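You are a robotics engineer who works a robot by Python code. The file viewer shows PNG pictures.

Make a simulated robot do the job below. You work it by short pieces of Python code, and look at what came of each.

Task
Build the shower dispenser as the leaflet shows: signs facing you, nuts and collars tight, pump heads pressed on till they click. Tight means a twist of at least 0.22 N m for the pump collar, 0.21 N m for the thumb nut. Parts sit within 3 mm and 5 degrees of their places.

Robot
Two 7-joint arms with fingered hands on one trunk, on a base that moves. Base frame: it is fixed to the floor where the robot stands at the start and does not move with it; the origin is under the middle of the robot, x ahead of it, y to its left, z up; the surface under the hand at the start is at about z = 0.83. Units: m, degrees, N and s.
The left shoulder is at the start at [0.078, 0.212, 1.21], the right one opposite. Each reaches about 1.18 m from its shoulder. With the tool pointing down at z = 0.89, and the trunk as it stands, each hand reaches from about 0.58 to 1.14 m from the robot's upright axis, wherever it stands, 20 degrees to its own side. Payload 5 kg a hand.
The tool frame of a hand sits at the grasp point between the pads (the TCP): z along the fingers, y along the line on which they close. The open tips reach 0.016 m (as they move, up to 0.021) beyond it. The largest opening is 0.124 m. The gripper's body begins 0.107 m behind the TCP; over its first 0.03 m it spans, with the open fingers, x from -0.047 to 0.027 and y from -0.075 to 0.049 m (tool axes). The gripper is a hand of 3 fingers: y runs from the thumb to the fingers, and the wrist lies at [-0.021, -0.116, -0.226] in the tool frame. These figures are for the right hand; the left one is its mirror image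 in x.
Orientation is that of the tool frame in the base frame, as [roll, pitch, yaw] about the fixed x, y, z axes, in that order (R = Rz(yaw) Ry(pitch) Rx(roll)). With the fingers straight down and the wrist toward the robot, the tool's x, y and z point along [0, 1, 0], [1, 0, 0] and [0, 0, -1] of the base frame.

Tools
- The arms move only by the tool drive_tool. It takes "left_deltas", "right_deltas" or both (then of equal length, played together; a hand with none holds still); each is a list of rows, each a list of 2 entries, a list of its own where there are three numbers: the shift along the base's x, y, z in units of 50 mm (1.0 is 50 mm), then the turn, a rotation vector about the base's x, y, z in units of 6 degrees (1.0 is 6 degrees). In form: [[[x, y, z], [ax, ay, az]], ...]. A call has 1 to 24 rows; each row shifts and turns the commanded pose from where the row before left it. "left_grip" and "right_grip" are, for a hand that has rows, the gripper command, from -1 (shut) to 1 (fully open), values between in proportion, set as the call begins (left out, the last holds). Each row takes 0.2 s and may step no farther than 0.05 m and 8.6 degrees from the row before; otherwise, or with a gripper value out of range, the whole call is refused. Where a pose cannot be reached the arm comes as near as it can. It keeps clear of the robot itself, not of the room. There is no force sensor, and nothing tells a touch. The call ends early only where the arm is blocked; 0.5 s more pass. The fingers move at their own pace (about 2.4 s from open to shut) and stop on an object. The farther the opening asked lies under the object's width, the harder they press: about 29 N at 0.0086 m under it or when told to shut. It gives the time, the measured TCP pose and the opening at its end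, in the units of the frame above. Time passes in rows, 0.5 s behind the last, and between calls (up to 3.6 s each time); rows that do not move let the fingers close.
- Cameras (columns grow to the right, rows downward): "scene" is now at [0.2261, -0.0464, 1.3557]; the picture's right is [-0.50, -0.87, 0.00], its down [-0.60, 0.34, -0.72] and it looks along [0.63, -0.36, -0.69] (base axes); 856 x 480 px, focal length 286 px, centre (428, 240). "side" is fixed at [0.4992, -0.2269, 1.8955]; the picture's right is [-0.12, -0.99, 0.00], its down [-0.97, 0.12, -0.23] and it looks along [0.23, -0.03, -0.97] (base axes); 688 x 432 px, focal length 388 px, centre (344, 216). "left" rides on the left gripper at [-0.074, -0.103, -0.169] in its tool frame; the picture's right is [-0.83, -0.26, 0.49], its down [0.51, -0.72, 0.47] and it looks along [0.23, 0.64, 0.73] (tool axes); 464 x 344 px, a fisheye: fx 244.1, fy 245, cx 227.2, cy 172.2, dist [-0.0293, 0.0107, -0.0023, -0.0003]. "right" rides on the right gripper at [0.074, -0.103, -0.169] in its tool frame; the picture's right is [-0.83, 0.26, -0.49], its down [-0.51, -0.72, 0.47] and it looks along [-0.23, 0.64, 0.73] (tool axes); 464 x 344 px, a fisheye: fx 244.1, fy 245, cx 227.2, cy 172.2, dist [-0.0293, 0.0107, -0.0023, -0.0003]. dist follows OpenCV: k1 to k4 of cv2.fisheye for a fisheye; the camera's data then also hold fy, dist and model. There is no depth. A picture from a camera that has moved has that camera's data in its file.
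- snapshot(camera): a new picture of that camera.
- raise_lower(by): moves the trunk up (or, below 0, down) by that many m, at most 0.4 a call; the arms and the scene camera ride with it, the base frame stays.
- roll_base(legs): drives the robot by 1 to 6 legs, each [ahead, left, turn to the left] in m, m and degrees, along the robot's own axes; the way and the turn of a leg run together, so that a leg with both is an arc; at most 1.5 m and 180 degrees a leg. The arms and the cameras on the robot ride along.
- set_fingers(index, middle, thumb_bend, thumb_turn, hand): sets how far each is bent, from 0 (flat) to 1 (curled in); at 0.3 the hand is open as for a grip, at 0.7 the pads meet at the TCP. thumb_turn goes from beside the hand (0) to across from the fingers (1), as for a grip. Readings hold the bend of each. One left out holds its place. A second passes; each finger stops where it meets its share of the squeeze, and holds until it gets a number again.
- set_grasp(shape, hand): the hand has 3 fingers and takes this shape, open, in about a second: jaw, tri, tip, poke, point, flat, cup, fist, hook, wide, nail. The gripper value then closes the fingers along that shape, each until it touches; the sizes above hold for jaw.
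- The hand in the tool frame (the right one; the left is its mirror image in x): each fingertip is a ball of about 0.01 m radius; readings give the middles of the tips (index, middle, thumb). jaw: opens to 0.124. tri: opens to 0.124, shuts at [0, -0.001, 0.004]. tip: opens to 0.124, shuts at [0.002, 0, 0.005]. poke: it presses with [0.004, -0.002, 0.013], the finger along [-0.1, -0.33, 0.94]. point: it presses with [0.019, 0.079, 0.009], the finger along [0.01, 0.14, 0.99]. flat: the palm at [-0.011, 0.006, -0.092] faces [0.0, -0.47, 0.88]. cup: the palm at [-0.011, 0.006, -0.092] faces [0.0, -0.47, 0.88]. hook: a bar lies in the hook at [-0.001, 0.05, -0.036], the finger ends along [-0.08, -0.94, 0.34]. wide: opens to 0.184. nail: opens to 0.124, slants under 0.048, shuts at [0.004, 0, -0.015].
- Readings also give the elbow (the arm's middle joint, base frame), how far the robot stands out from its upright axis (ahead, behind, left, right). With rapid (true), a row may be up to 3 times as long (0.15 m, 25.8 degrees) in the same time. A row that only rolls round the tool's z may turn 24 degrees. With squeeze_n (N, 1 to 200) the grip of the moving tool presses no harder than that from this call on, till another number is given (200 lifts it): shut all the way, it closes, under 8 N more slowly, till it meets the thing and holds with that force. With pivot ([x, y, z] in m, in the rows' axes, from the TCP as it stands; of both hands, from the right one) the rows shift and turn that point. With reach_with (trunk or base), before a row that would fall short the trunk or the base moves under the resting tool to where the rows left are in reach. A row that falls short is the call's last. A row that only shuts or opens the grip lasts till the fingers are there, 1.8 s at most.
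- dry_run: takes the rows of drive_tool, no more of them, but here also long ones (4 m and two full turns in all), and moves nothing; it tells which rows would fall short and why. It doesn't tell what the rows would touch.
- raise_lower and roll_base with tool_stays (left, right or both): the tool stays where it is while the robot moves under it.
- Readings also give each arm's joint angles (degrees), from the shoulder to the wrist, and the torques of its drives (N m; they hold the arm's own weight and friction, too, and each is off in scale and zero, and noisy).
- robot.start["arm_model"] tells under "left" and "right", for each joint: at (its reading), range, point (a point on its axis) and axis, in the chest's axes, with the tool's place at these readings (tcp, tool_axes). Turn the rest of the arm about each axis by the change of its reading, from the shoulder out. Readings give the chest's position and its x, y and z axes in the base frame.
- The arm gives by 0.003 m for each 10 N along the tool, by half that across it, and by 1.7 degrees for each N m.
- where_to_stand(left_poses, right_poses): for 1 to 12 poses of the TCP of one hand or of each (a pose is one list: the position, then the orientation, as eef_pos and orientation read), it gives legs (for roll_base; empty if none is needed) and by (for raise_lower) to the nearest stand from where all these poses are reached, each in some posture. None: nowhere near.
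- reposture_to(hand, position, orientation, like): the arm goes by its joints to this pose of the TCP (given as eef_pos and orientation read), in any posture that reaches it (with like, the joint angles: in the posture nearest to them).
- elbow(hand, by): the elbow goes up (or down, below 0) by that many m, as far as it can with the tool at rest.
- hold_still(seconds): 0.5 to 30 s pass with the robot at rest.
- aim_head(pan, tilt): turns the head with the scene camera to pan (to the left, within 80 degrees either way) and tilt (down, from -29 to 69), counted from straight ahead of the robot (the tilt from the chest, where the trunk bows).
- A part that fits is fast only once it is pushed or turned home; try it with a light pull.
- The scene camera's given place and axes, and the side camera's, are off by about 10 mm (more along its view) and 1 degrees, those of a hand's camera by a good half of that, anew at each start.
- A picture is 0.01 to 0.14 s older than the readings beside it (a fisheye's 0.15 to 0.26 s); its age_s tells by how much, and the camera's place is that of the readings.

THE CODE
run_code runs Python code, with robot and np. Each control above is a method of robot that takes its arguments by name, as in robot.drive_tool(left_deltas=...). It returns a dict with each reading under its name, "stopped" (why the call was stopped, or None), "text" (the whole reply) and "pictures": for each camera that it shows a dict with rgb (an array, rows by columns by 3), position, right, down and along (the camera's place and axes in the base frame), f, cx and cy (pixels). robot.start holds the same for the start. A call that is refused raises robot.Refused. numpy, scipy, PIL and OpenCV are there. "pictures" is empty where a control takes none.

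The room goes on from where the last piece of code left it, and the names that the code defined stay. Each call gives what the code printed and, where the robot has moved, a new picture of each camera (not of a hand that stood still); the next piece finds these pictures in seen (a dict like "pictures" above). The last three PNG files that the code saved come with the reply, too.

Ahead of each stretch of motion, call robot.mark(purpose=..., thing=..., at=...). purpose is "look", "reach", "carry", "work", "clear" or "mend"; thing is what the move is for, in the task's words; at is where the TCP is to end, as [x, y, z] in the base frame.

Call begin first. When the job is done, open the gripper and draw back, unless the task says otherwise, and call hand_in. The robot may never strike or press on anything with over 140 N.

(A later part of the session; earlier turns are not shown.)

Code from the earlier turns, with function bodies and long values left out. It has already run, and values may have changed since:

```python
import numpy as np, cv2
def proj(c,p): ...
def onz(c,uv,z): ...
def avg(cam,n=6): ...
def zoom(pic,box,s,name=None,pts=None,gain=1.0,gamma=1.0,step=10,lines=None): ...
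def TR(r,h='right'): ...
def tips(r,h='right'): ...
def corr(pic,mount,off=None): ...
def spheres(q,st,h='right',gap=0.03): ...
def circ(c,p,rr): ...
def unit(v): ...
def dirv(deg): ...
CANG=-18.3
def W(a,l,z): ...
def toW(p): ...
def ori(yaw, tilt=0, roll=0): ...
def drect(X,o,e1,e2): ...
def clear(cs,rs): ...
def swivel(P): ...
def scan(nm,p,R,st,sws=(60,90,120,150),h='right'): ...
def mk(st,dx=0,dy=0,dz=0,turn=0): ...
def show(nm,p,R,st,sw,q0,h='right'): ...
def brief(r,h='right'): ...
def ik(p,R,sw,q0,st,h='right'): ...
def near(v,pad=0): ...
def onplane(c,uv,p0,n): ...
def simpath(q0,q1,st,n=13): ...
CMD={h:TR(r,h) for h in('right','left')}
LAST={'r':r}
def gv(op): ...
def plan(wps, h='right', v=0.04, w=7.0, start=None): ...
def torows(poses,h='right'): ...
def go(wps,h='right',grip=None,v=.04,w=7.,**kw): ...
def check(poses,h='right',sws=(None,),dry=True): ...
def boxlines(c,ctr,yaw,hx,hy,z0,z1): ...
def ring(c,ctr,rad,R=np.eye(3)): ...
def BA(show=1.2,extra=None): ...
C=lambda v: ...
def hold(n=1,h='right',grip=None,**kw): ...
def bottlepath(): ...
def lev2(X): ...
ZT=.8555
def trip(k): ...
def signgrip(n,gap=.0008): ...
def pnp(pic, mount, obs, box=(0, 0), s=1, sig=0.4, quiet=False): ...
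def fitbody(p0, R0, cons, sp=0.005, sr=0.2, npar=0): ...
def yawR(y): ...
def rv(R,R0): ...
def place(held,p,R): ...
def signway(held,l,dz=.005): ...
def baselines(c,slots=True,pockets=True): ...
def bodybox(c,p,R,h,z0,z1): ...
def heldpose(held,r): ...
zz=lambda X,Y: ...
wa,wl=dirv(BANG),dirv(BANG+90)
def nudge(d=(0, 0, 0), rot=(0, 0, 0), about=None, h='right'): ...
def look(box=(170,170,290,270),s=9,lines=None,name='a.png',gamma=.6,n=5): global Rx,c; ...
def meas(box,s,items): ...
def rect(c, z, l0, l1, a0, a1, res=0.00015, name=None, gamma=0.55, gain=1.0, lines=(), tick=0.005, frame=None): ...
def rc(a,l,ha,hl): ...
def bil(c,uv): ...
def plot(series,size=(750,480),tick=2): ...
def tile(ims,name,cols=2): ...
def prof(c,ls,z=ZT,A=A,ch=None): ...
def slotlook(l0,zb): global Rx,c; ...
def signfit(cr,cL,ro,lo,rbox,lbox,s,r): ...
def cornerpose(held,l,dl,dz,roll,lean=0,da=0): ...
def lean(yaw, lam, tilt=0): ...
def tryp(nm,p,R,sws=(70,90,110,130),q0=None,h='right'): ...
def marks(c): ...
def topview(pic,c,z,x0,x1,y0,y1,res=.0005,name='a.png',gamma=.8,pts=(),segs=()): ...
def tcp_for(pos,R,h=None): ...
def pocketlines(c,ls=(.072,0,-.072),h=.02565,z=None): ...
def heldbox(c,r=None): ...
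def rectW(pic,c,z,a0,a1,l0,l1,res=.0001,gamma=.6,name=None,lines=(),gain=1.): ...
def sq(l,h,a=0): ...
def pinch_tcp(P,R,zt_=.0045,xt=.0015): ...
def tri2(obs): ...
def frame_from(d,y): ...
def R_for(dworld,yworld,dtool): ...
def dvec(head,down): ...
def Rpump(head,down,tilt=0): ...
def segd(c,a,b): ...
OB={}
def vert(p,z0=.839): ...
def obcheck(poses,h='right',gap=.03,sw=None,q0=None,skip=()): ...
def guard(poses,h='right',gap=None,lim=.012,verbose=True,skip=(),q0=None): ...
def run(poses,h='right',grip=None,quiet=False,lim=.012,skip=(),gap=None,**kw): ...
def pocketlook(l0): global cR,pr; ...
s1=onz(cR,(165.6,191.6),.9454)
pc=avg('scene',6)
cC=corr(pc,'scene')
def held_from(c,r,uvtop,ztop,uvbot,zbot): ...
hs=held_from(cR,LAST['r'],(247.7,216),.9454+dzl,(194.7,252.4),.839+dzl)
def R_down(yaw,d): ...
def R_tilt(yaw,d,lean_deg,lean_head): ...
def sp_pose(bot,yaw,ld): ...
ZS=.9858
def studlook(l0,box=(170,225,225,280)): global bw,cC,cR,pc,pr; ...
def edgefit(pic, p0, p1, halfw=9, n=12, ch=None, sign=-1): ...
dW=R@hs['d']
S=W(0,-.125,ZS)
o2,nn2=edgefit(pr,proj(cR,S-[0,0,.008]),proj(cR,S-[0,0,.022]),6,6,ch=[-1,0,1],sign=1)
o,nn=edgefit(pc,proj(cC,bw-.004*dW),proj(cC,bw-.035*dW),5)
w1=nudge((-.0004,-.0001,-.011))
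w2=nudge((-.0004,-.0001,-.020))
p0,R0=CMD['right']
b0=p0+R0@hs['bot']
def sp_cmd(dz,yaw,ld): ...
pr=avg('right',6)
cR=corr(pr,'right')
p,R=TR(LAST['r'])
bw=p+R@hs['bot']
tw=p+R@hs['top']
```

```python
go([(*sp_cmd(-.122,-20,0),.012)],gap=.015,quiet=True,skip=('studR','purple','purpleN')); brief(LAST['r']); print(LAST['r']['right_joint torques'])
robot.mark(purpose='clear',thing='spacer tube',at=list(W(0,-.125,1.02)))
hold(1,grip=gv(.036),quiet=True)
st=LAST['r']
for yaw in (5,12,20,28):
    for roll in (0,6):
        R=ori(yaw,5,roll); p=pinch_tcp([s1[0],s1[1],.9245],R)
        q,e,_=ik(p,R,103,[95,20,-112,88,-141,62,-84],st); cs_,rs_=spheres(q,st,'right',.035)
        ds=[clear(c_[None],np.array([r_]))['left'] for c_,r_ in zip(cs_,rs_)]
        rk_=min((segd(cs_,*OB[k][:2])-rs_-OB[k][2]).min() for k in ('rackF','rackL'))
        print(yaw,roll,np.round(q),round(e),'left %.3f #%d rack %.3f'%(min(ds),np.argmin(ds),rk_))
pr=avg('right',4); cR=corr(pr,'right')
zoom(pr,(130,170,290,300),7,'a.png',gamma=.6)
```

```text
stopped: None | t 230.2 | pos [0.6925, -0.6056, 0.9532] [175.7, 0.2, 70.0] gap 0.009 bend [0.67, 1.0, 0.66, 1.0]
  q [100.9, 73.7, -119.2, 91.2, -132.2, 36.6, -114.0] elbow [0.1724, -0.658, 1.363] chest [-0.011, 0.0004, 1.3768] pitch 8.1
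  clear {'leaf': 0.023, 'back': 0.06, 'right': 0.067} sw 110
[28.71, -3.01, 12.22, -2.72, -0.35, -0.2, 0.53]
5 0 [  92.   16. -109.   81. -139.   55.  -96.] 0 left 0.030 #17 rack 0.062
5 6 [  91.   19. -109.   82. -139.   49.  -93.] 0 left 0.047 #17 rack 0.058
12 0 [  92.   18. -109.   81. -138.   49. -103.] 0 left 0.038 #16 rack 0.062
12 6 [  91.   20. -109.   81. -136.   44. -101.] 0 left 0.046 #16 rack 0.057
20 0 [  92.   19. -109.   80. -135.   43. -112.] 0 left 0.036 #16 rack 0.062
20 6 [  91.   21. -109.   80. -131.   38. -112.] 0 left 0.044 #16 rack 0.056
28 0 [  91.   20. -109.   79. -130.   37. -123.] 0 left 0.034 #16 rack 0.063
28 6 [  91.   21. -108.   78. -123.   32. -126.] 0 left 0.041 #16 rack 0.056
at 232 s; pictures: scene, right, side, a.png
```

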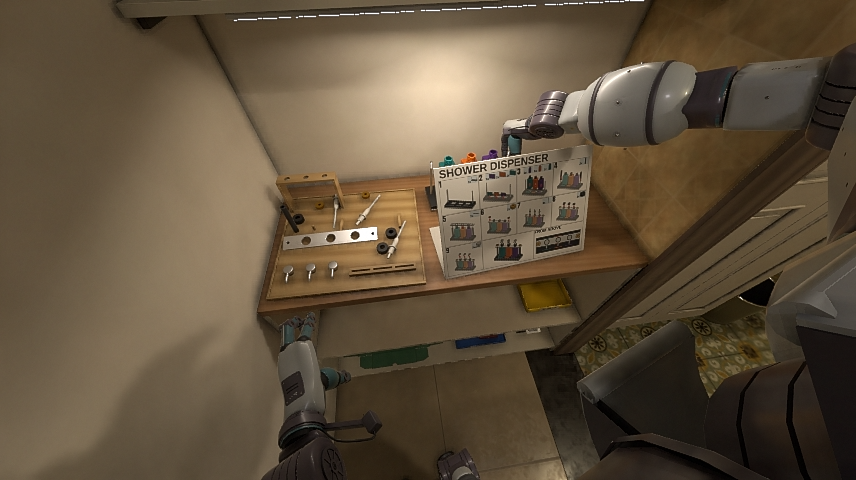

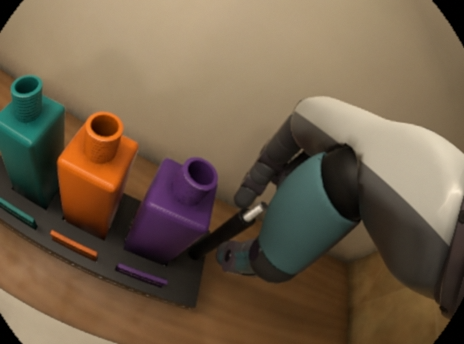

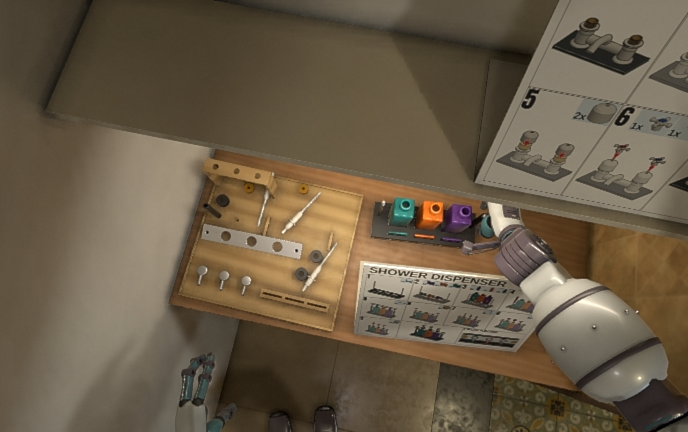

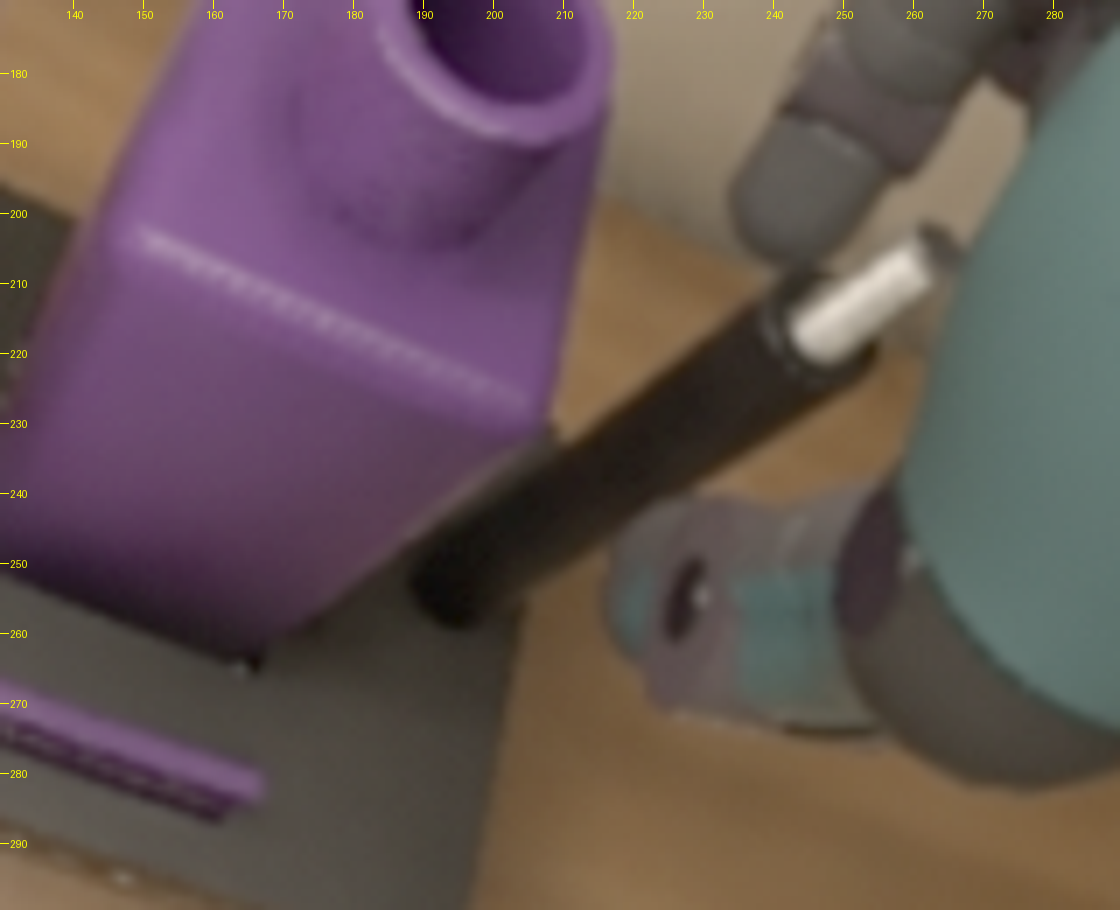

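```python
Rs_=ori(12,5.5)
Pp=np.array([s1[0],s1[1],.9235])
g=pinch_tcp(Pp,Rs_,.004,.0018)+np.array([.0018,-.001,-.001])-.001*Rs_[:,1]*0
OB.pop('sp1')
robot.mark(purpose='reach',thing='second spacer tube',at=list(g))
p0,R0=CMD['right']
wps=[(p0+[0,0,.05],R0,.025),(W(-.012,-.09,1.025),ori(-16,5),.04),(W(-.03,.25,1.025),ori(-4,5),.048),(g+[-.005,-.025,.075],Rs_,.045),(g+[0,0,.042],Rs_,.02),(g,Rs_,.014)]
run(plan(wps),skip=('studR',))
tp_=tips(LAST['r']); print(np.round(tp_,4),(tp_[0]+tp_[2])/2,Pp)
pr=avg('right',6); cR=corr(pr,'right')
zoom(pr,(170,170,290,290),9,'a.png',lines=[ring(cR,s1,.0075),ring(cR,[*s1[:2],.839],.0075)],pts=[proj(cR,x) for x in tp_],gamma=.5)
p,R=TR(LAST['r']); print((Pp-p)@R)
```

```text
guard n 24 q [93, 17, -111, 81, -138, 48, -101] err 0.0 {'leaf': (0.031, 0), 'left': (0.039, 23)}
stopped: None | t 236.9 | pos [0.8054, 0.0773, 0.927] [174.6, 0.2, 101.9] gap 0.0364 bend [0.57, 0.93, 0.57, 1.0]
  q [93.9, 17.3, -111.7, 81.5, -137.9, 48.7, -100.3] elbow [0.4734, -0.3197, 1.3209] chest [-0.0088, 0.0004, 1.3755] pitch 8.8
  clear {'left': 0.037} sw 105
  off cmd mm [-1.8  0.2  0.5] deg [-0.22  0.06 -0.1 ]
[[0.8329 0.0841 0.9242]
 [0.7986 0.0626 0.984 ]
 [0.7773 0.0707 0.9207]] [0.8051 0.0774 0.9225] [0.8054 0.08   0.9235]
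[0.0026 0.0003 0.0035]
at 237 s; pictures: scene, right, side, a.png
```

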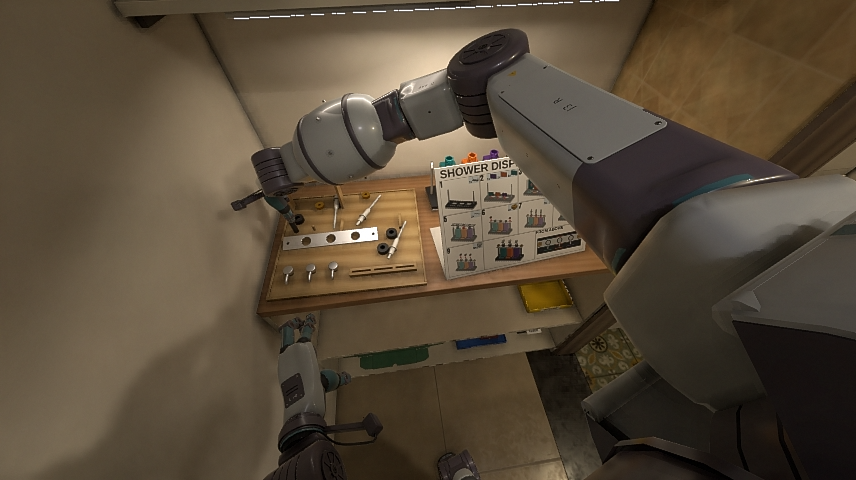

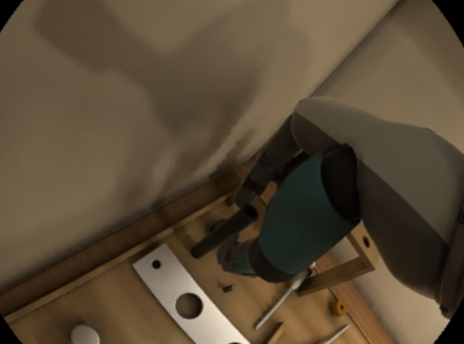

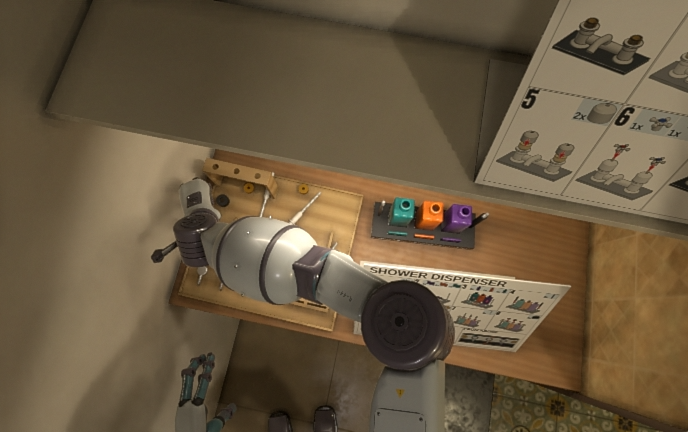

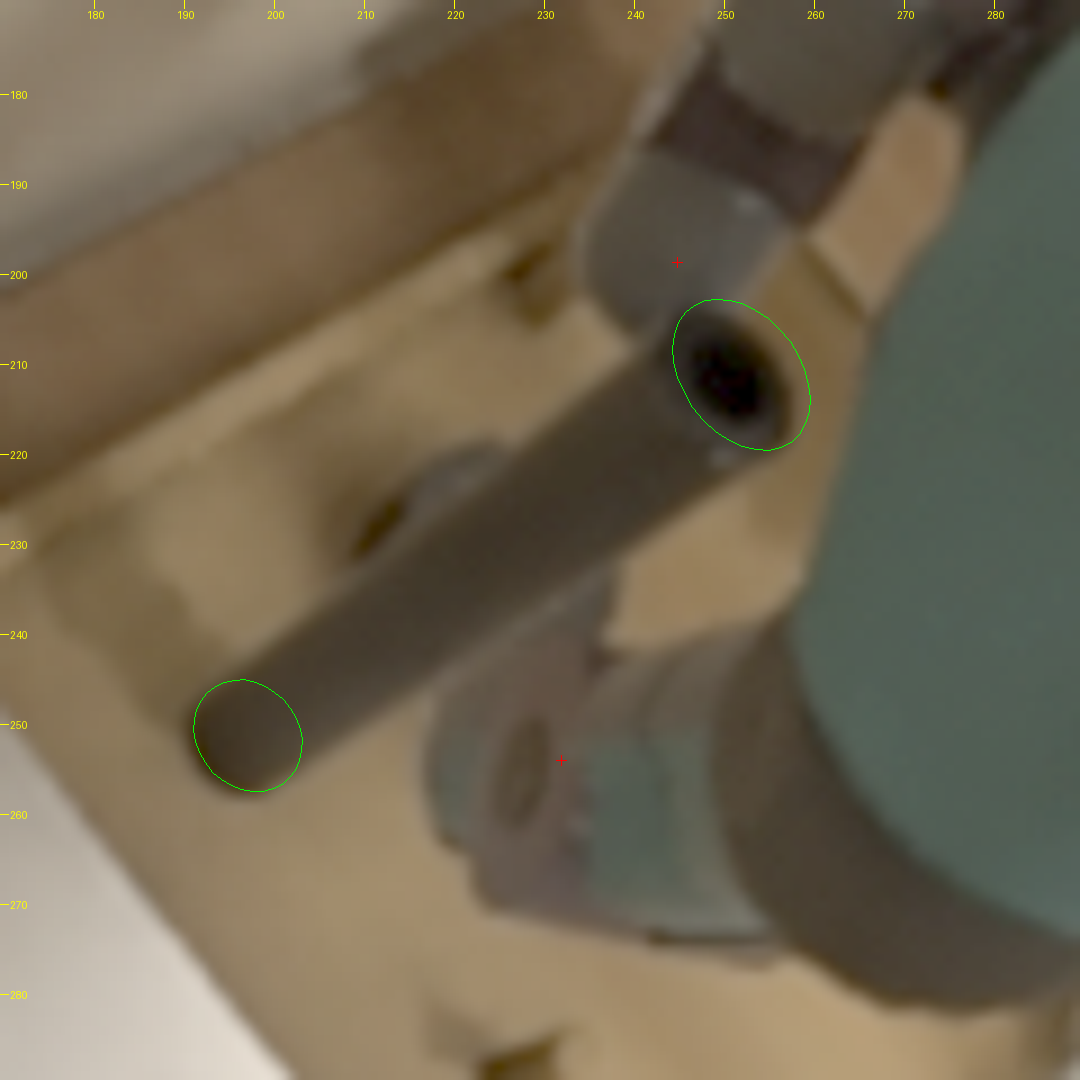

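```python
hold(1,grip=-1,squeeze_n=12)
print(LAST['r']['right_fingertips'])
pr0=avg('right',6); c0_=corr(pr0,'right'); r0_=LAST['r']
zoom(pr0,(180,190,270,270),12,'a.png',lines=[ring(c0_,s1,.0072),ring(c0_,[*s1[:2],.839],.0072)],gamma=.5,step=5)
```

```text
stopped: None | t 238.6 | pos [0.8053, 0.077, 0.9265] [174.6, 0.2, 101.9] gap 0.0104 bend [0.67, 0.96, 0.65, 1.0]
  q [93.8, 17.3, -111.7, 81.5, -138.0, 48.7, -100.2] elbow [0.476, -0.3206, 1.3177] chest [-0.009, 0.0003, 1.3755] pitch 8.8
  clear {'left': 0.037} sw 105
  off cmd mm [-1.9 -0.1  0. ] deg [-0.22  0.06 -0.1 ]
[[0.0026, 0.0127, 0.0051], [-0.0126, -0.005, -0.063], [-0.0014, -0.0166, 0.0025]]
at 239 s; pictures: scene, right, side, a.png
```

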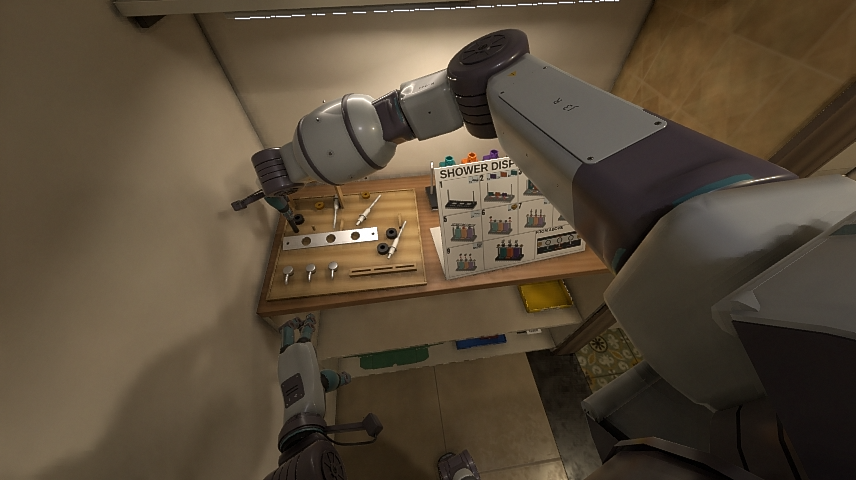

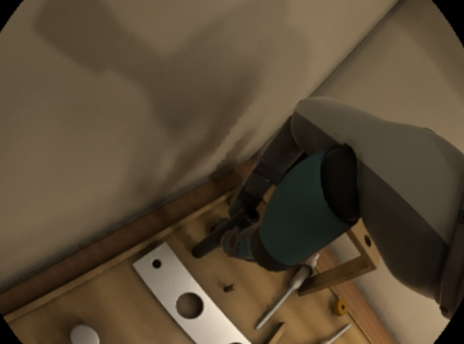

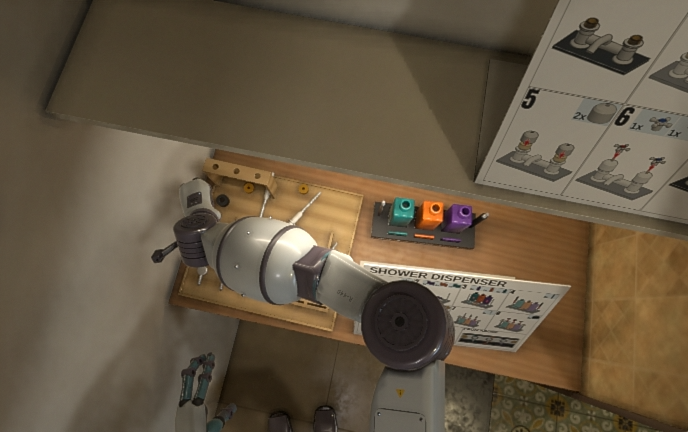

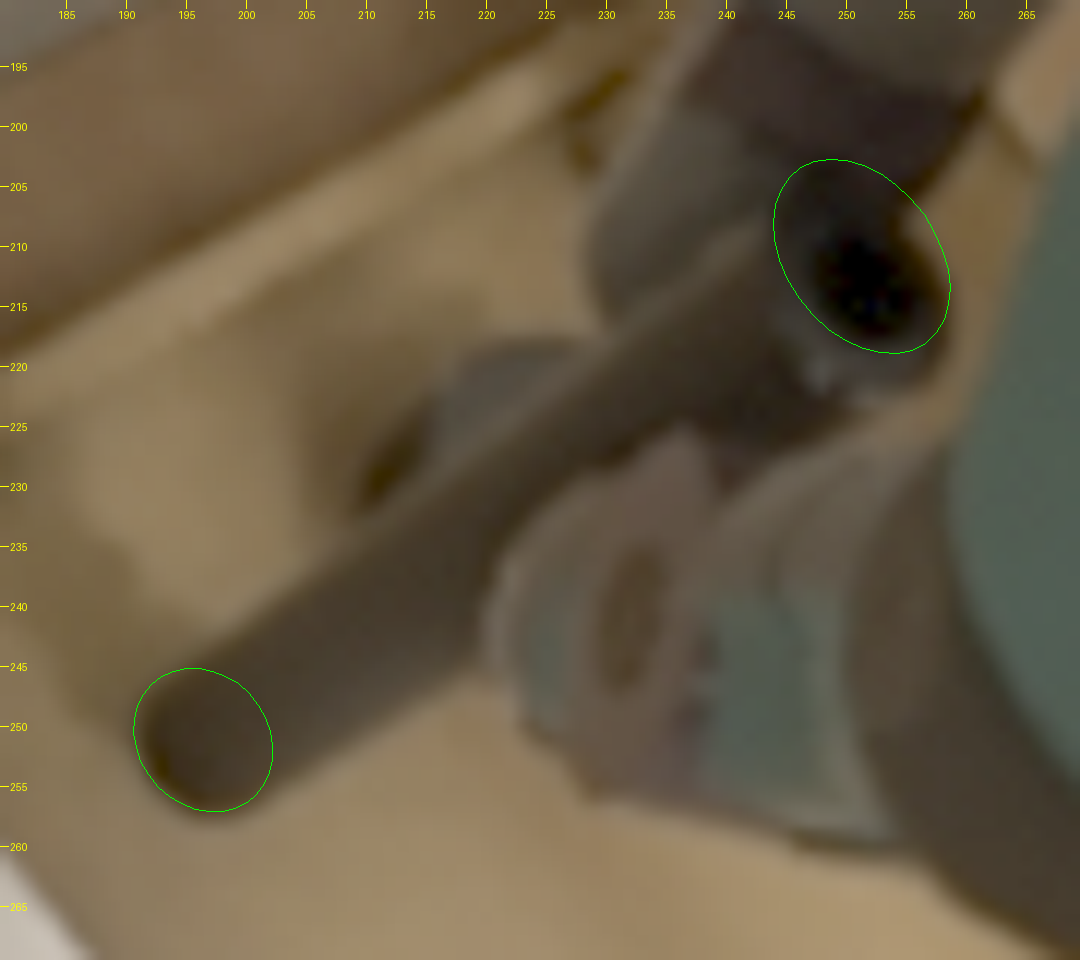

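```python
hs=held_from(c0_,r0_,(251.7,213.7),.9454,(197,251.7),.839); print(hs)
robot.mark(purpose='carry',thing='second spacer tube',at=list(W(0,.125,.95)))
p0,R0=CMD['right']
wps=[(p0+[0,0,.035],R0,.015),(*sp_pose([.79,.03,.93],6,2),.04),(*sp_pose(W(-.035,.3,.985),-12,5),.045),(*sp_pose(W(-.012,.15,ZS+.015),-20,4),.035),(*sp_pose(W(0,.125,ZS+.014),-20,3),.012,1)]
ps=plan(wps)
for p,R in ps[::2]: print(np.round(toW(p+R@hs['bot']),3),end=' ')
print()
run(ps,gap=.015,lim=.015)
def studlook(l0,box=(170,230,220,280)):
    global pr,cR,pc,cC,bw
    pr=avg('right',8); cR=corr(pr,'right'); pc=avg('scene',8); cC=corr(pc,'scene'); pl=avg('left',8); cL=corr(pl,'left')
    p,R=TR(LAST['r']); bw=p+R@hs['bot']; print('bottom (W)',np.round(toW(bw),4))
    S=W(0,l0,ZS); dW=R@hs['d']
    L_=[ring(cR,S,.0035),ring(cR,W(0,l0,ZT),.0035),ring(cR,bw,.007)]
    i1=zoom(pr,box,14,None,gamma=.6,lines=L_,step=5); i2=zoom(pr,box,14,None,gamma=.6,step=5)
    tile([i1,i2],'a.png')
    ims=[]
    for pic,c_ in ((pc,cC),(pl,cL)):
        u_=proj(c_,S); bx=(int(u_[0])-15,int(u_[1])-25,int(u_[0])+15,int(u_[1])+15)
        ims.append(zoom(pic,bx,18,None,gamma=.8,pts=[proj(c_,S),proj(c_,bw)],step=5))
    tile(ims,'b.png')
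    o,nn=edgefit(pr,proj(cR,bw-.004*dW),proj(cR,bw-.035*dW)); print('spacer edges',o.mean(0),'centre',o.mean(),nn)
    o2,nn2=edgefit(pr,proj(cR,S-[0,0,.008]),proj(cR,S-[0,0,.022]),6,6,ch=[-1,0,1],sign=1); print('stud',o2.mean(0),o2.mean(),nn2)
    print('px',proj(cR,S),proj(cR,bw))
studlook(.125)
```

```text
{'top': array([ 0.0021, -0.    , -0.019 ]), 'bot': array([ 0.0024, -0.0079,  0.0871]), 'd': array([ 0.0031, -0.0739,  0.9973]), 'L': np.float64(0.10642196839729966)}
[-0.05   0.566  0.844] [-0.05   0.562  0.873] [-0.052  0.515  0.922] [-0.046  0.435  0.949] [-0.038  0.351  0.971] [-0.03   0.274  0.987] [-0.019  0.208  0.994] [-0.009  0.149  1.   ] [-0.     0.128  1.   ] 
guard n 18 q [110, 60, -113, 106, -134, 62, -98] err 0.0 {'shelf': (0.035, 17), 'left': (0.039, 1)}
stopped: None | t 242.6 | pos [0.7467, -0.3608, 1.0862] [172.6, 0.5, 70.0] gap 0.0097 bend [0.67, 1.0, 0.65, 1.0]
  q [109.5, 59.7, -113.2, 106.2, -134.5, 62.6, -97.5] elbow [0.2781, -0.6095, 1.4082] chest [-0.009, -0.0003, 1.3749] pitch 8.7
  clear {'shelf': 0.036, 'back': 0.091} sw 103
  off cmd mm [-1.4  1.7 -0.6] deg [-0.44 -0.01  0.02]
bottom (W) [0.     0.1248 0.9988]
spacer edges [-5.9417  7.5042] centre 0.781250000000139 [0.5667 0.8239]
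stud [-4.0083  2.575 ] -0.7166666666666854 [-0.5973 -0.802 ]
px [189.7512 255.094 ] [194.4948 251.7237]
at 243 s; pictures: scene, right, side, a.png, b.png
```

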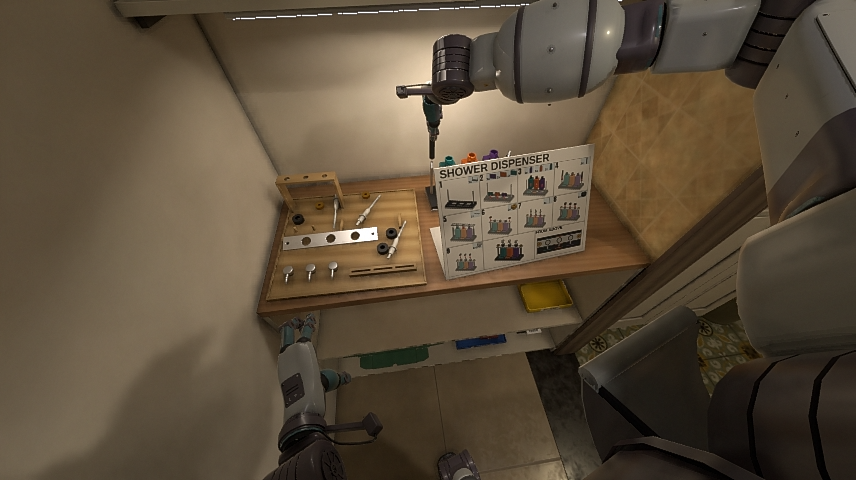

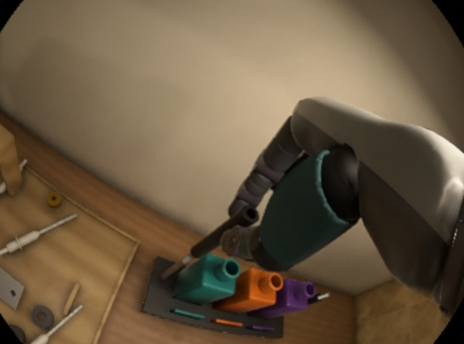

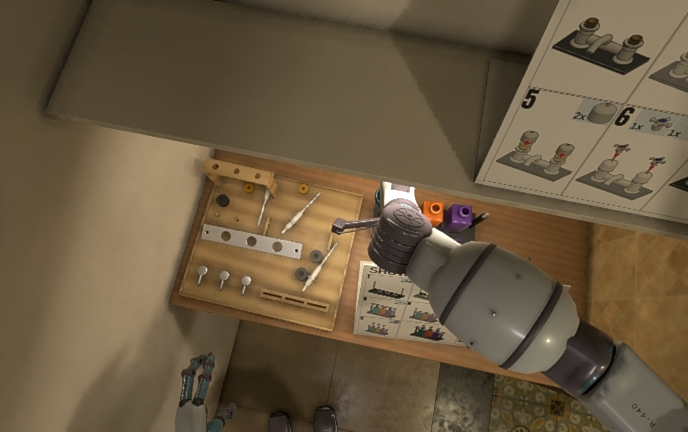

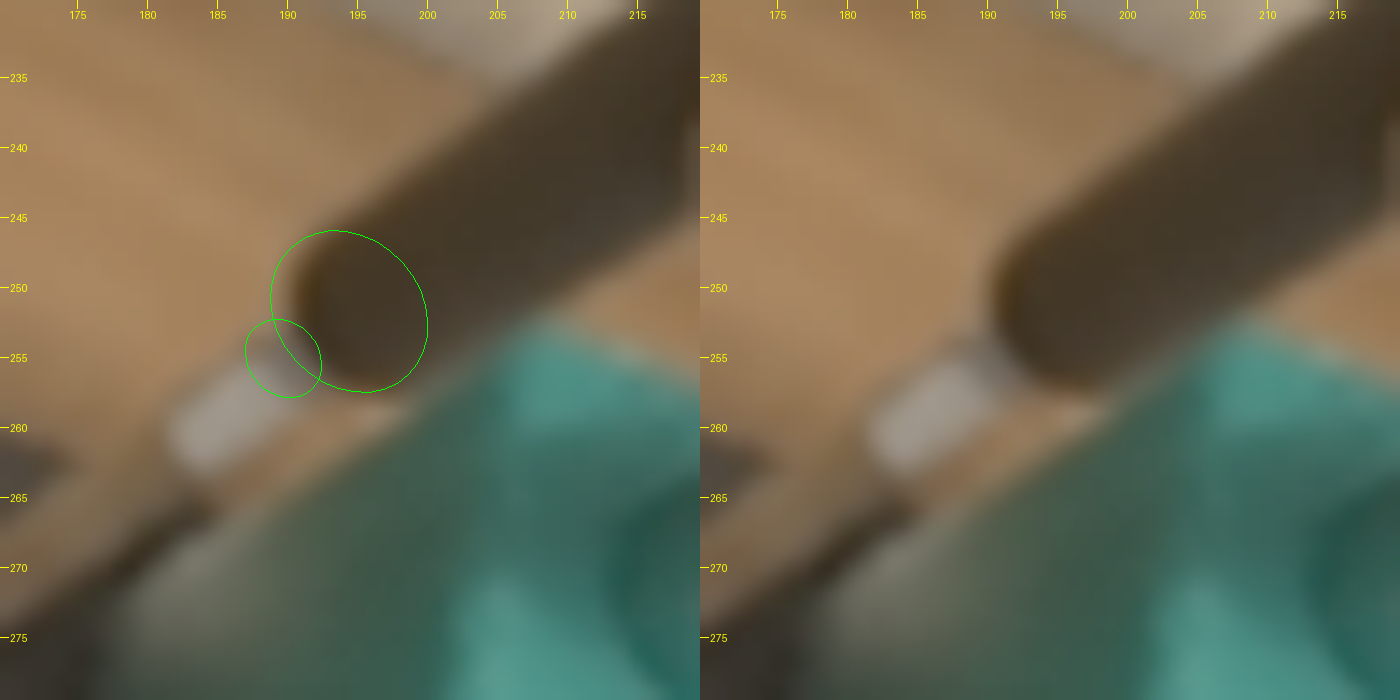

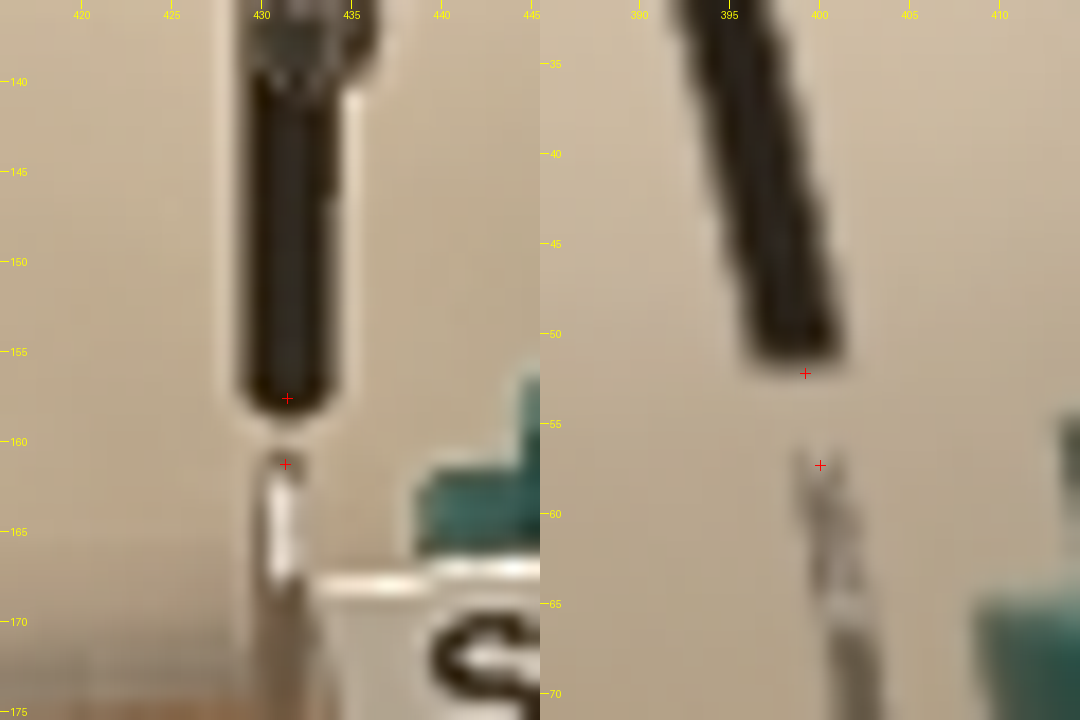

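```python
def centroid_off(pic,c,P0,P1,halfw,ch=(1/3,1/3,1/3),n=10,absd=False):
    p0=np.array(proj(c,P0)); p1=np.array(proj(c,P1)); u_=(p1-p0)/np.linalg.norm(p1-p0); nn=np.array([-u_[1],u_[0]])
    g=np.asarray(pic['rgb'],np.float32)@np.array(ch,np.float32)
    s=np.arange(-halfw,halfw+.01,.05); V=[]
    for k in np.linspace(0,1,n):
        P=p0+(p1-p0)*k+s[:,None]*nn
        V.append(cv2.remap(g,P[:,0].astype(np.float32)[None],P[:,1].astype(np.float32)[None],cv2.INTER_CUBIC)[0])
    v=np.mean(V,0); bg=np.interp(s,[s[0],s[-1]],[v[:8].mean(),v[-8:].mean()]); d=v-bg
    if absd: d=np.abs(d)
    d=d*np.sign(d[np.argmax(np.abs(d))]); half=np.where(d>.5*d.max())[0]
    e1,e2=s[half[0]],s[half[-1]]
    # world direction and scale of the offset
    M=(P0+P1)/2; J=np.array([(np.array(proj(c,M+.001*e))-np.array(proj(c,M)))@nn for e in (wa,wl)])
    return (e1+e2)/2/np.linalg.norm(J),J/np.linalg.norm(J),(e2-e1)/np.linalg.norm(J)
pl=avg('left',8); cL=corr(pl,'left')
p,R=TR(LAST['r']); dW=R@hs['d']; S=W(0,.125,ZS)
for nm,pic,c_,hw in (('scene',pc,cC,4.5),('left',pl,cL,4.5),('hand',pr,cR,8.5)):
    a_=centroid_off(pic,c_,bw-.025*dW,bw-.006*dW,hw)
    b_=centroid_off(pic,c_,S-[0,0,.004],S-[0,0,.018],hw*.62,ch=(-1,0,1))
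    print(nm,'spacer %.2f (w %.1f) stud %.2f (w %.1f) diff+model %.2f'%(a_[0],a_[2],b_[0],b_[2],a_[0]-b_[0]+1000*(toW(bw)-toW(S))[:2]@a_[1]),'dir',np.round(a_[1],2),np.round(b_[1],2))
print(toW(onz(cR,(190.6,255.4),ZS)),toW(onz(cR,(196.0,251.7),bw[2])))
```

```text
scene spacer -0.07 (w 14.7) stud 0.64 (w 8.5) diff+model -0.94 dir [0.23 0.97] [0.23 0.97]
left spacer 0.61 (w 14.1) stud 0.17 (w 8.0) diff+model 0.23 dir [0.36 0.93] [0.35 0.93]
hand spacer -0.11 (w 12.9) stud -0.66 (w 7.1) diff+model 0.38 dir [0.62 0.78] [0.59 0.81]
[0.     0.1239 0.9858] [0.0007 0.123  0.9988]
at 243 s; pictures: none, as the robot has not moved
```

```python
w1=nudge((-.0006,.0004,-.010)); w2=nudge((-.0006,.0004,-.020))
go([(*w1,.004),(*w2,.002)],gap=.015,quiet=True); brief(LAST['r']); print(TR(LAST['r'])[0]-CMD['right'][0],LAST['r']['right_joint torques'],LAST['r']['right_fingertips'])
studlook(.125)
```

```text
stopped: None | t 244.8 | pos [0.7458, -0.36, 1.0676] [173.0, 0.4, 69.9] gap 0.0097 bend [0.67, 1.0, 0.65, 1.0]
  q [109.1, 59.2, -114.7, 105.8, -135.5, 61.4, -95.9] elbow [0.2832, -0.6068, 1.4032] chest [-0.008, 0.0001, 1.3754] pitch 9.0
  clear {'leaf': 0.098, 'shelf': 0.05, 'back': 0.091} sw 104
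[-0.0018  0.002   0.0008] [35.14, -6.34, 12.86, -1.7, -0.77, 0.12, 0.47] [[0.0026, 0.0127, 0.0051], [-0.013, -0.0029, -0.0709], [-0.0001, -0.0169, 0.0032]]
bottom (W) [-0.0016  0.1255  0.9801]
spacer edges [-7.625   5.7417] centre -0.9416666666665522 [0.5571 0.8305]
stud [-3.825   4.8667] 0.5208333333333101 [-0.5902 -0.8073]
px [200.0443 248.7712] [197.2169 251.4645]
at 245 s; pictures: scene, right, side, a.png, b.png
```

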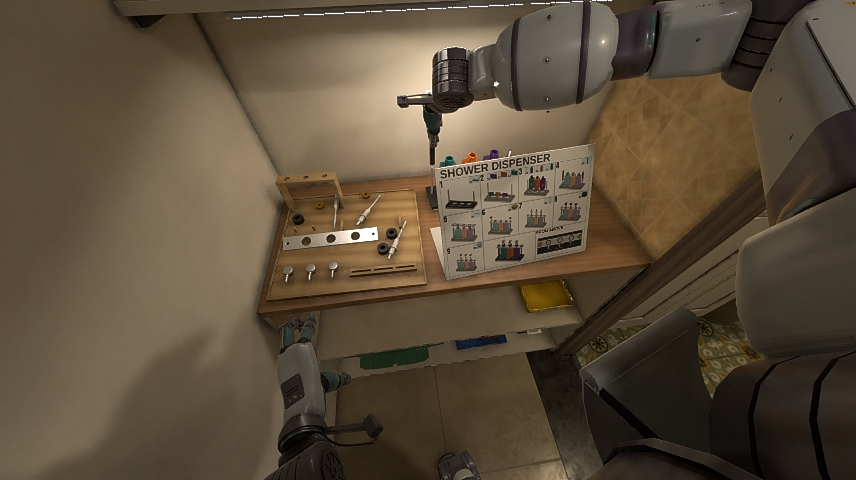

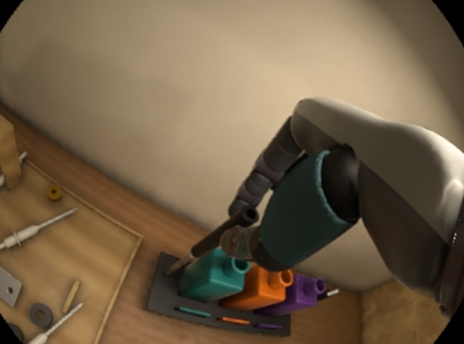

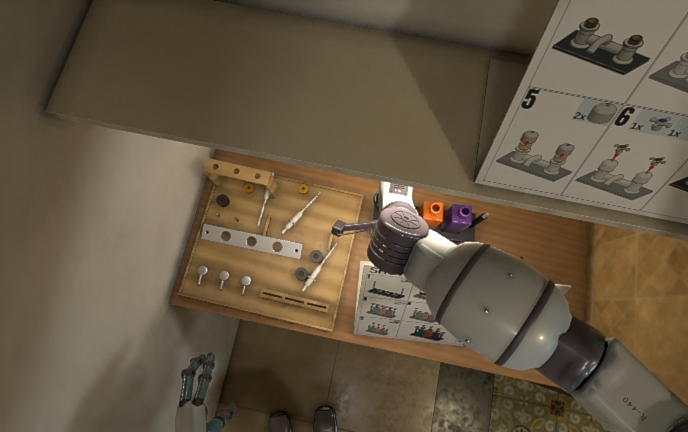

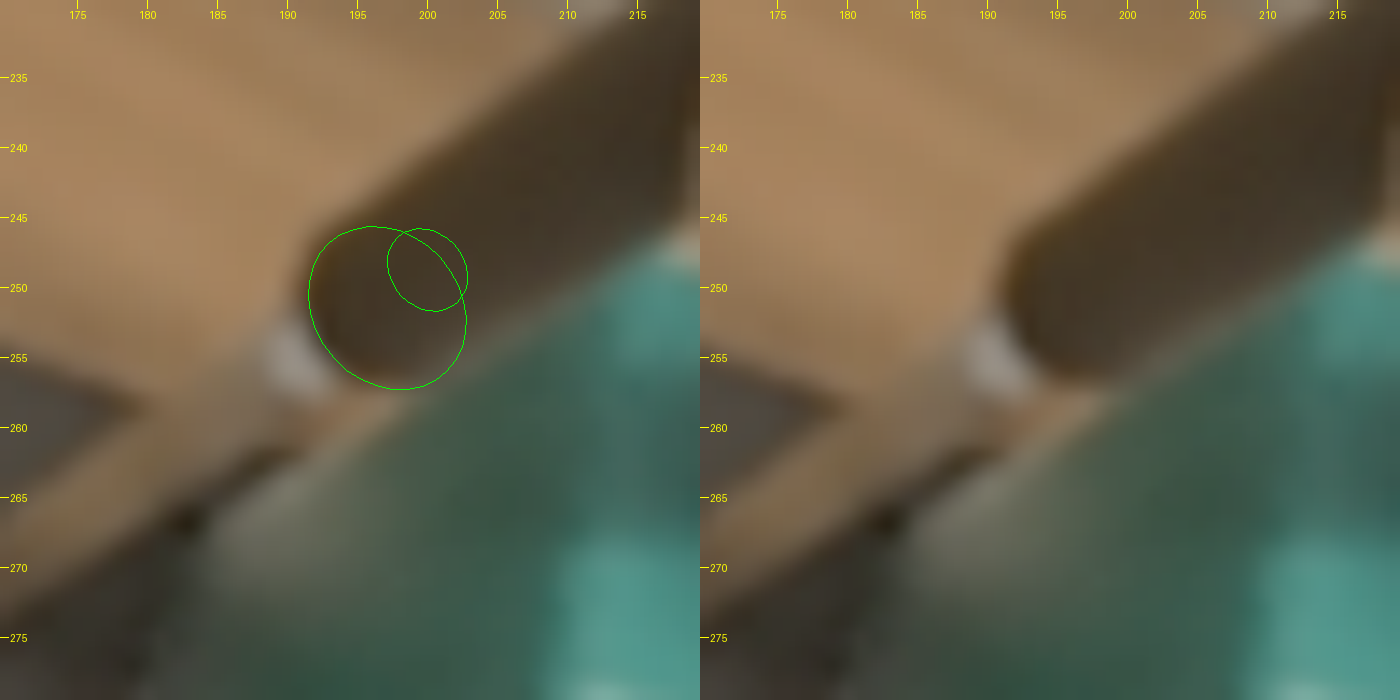

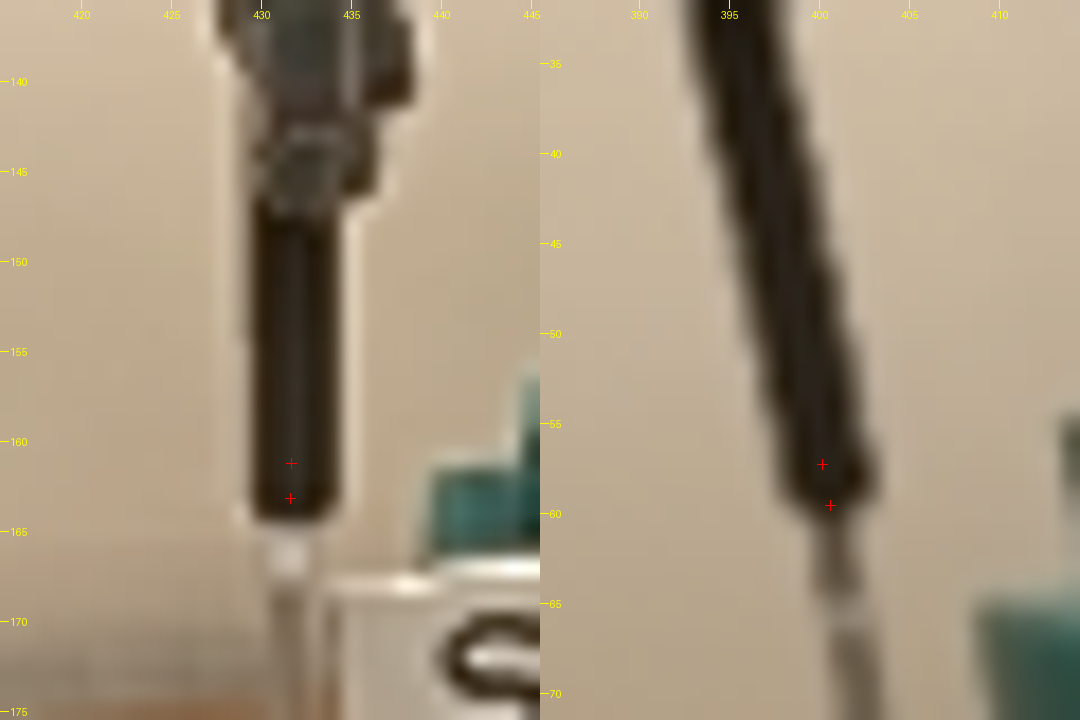

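```python
p0,R0=CMD['right']; b0=p0+R0@hs['bot']
go([(*sp_cmd(-.006,-20,1.5),.003,1),(*sp_cmd(-.016,-20,0),.005,1),(*sp_cmd(-.121,-20,0),.012)],gap=.015,quiet=True,skip=('studL','teal','tealN')); brief(LAST['r']); print(TR(LAST['r'])[0]-CMD['right'][0],LAST['r']['right_joint torques'],LAST['r']['right_fingertips'])
robot.mark(purpose='clear',thing='second spacer tube',at=list(W(0,.125,1.01)))
hold(1,grip=gv(.036),quiet=True)
pr=avg('right',4); cR=corr(pr,'right'); pl=avg('left',8); cL=corr(pl,'left'); pc=avg('scene',8); cC=corr(pc,'scene'); ps_=avg('side',8); cS=corr(ps_,'side')
zoom(pr,(0,130,290,344),4,'a.png',gamma=.6,lines=pocketlines(cR))
zoom(pl,(215,115,365,165),10,'b.png',gamma=.7)
zoom(pc,(275,215,390,260),12,'c.png',gamma=.9)
```

```text
stopped: None | t 248.1 | pos [0.7512, -0.3619, 0.9478] [175.8, 0.1, 69.9] gap 0.0105 bend [0.67, 1.0, 0.65, 1.0]
  q [99.2, 55.3, -116.3, 98.5, -140.9, 54.3, -90.8] elbow [0.312, -0.5868, 1.3586] chest [-0.0089, -0.0002, 1.3758] pitch 8.8
  clear {'leaf': 0.019, 'back': 0.081} sw 109
[-0.0007  0.0015  0.0019] [37.44, -0.26, 12.87, 0.21, -0.49, 0.18, 0.41] [[0.0026, 0.0127, 0.0051], [-0.013, -0.0029, -0.0709], [0.0007, -0.0172, 0.0031]]
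at 250 s; pictures: scene, right, side, a.png, b.png, c.png
```

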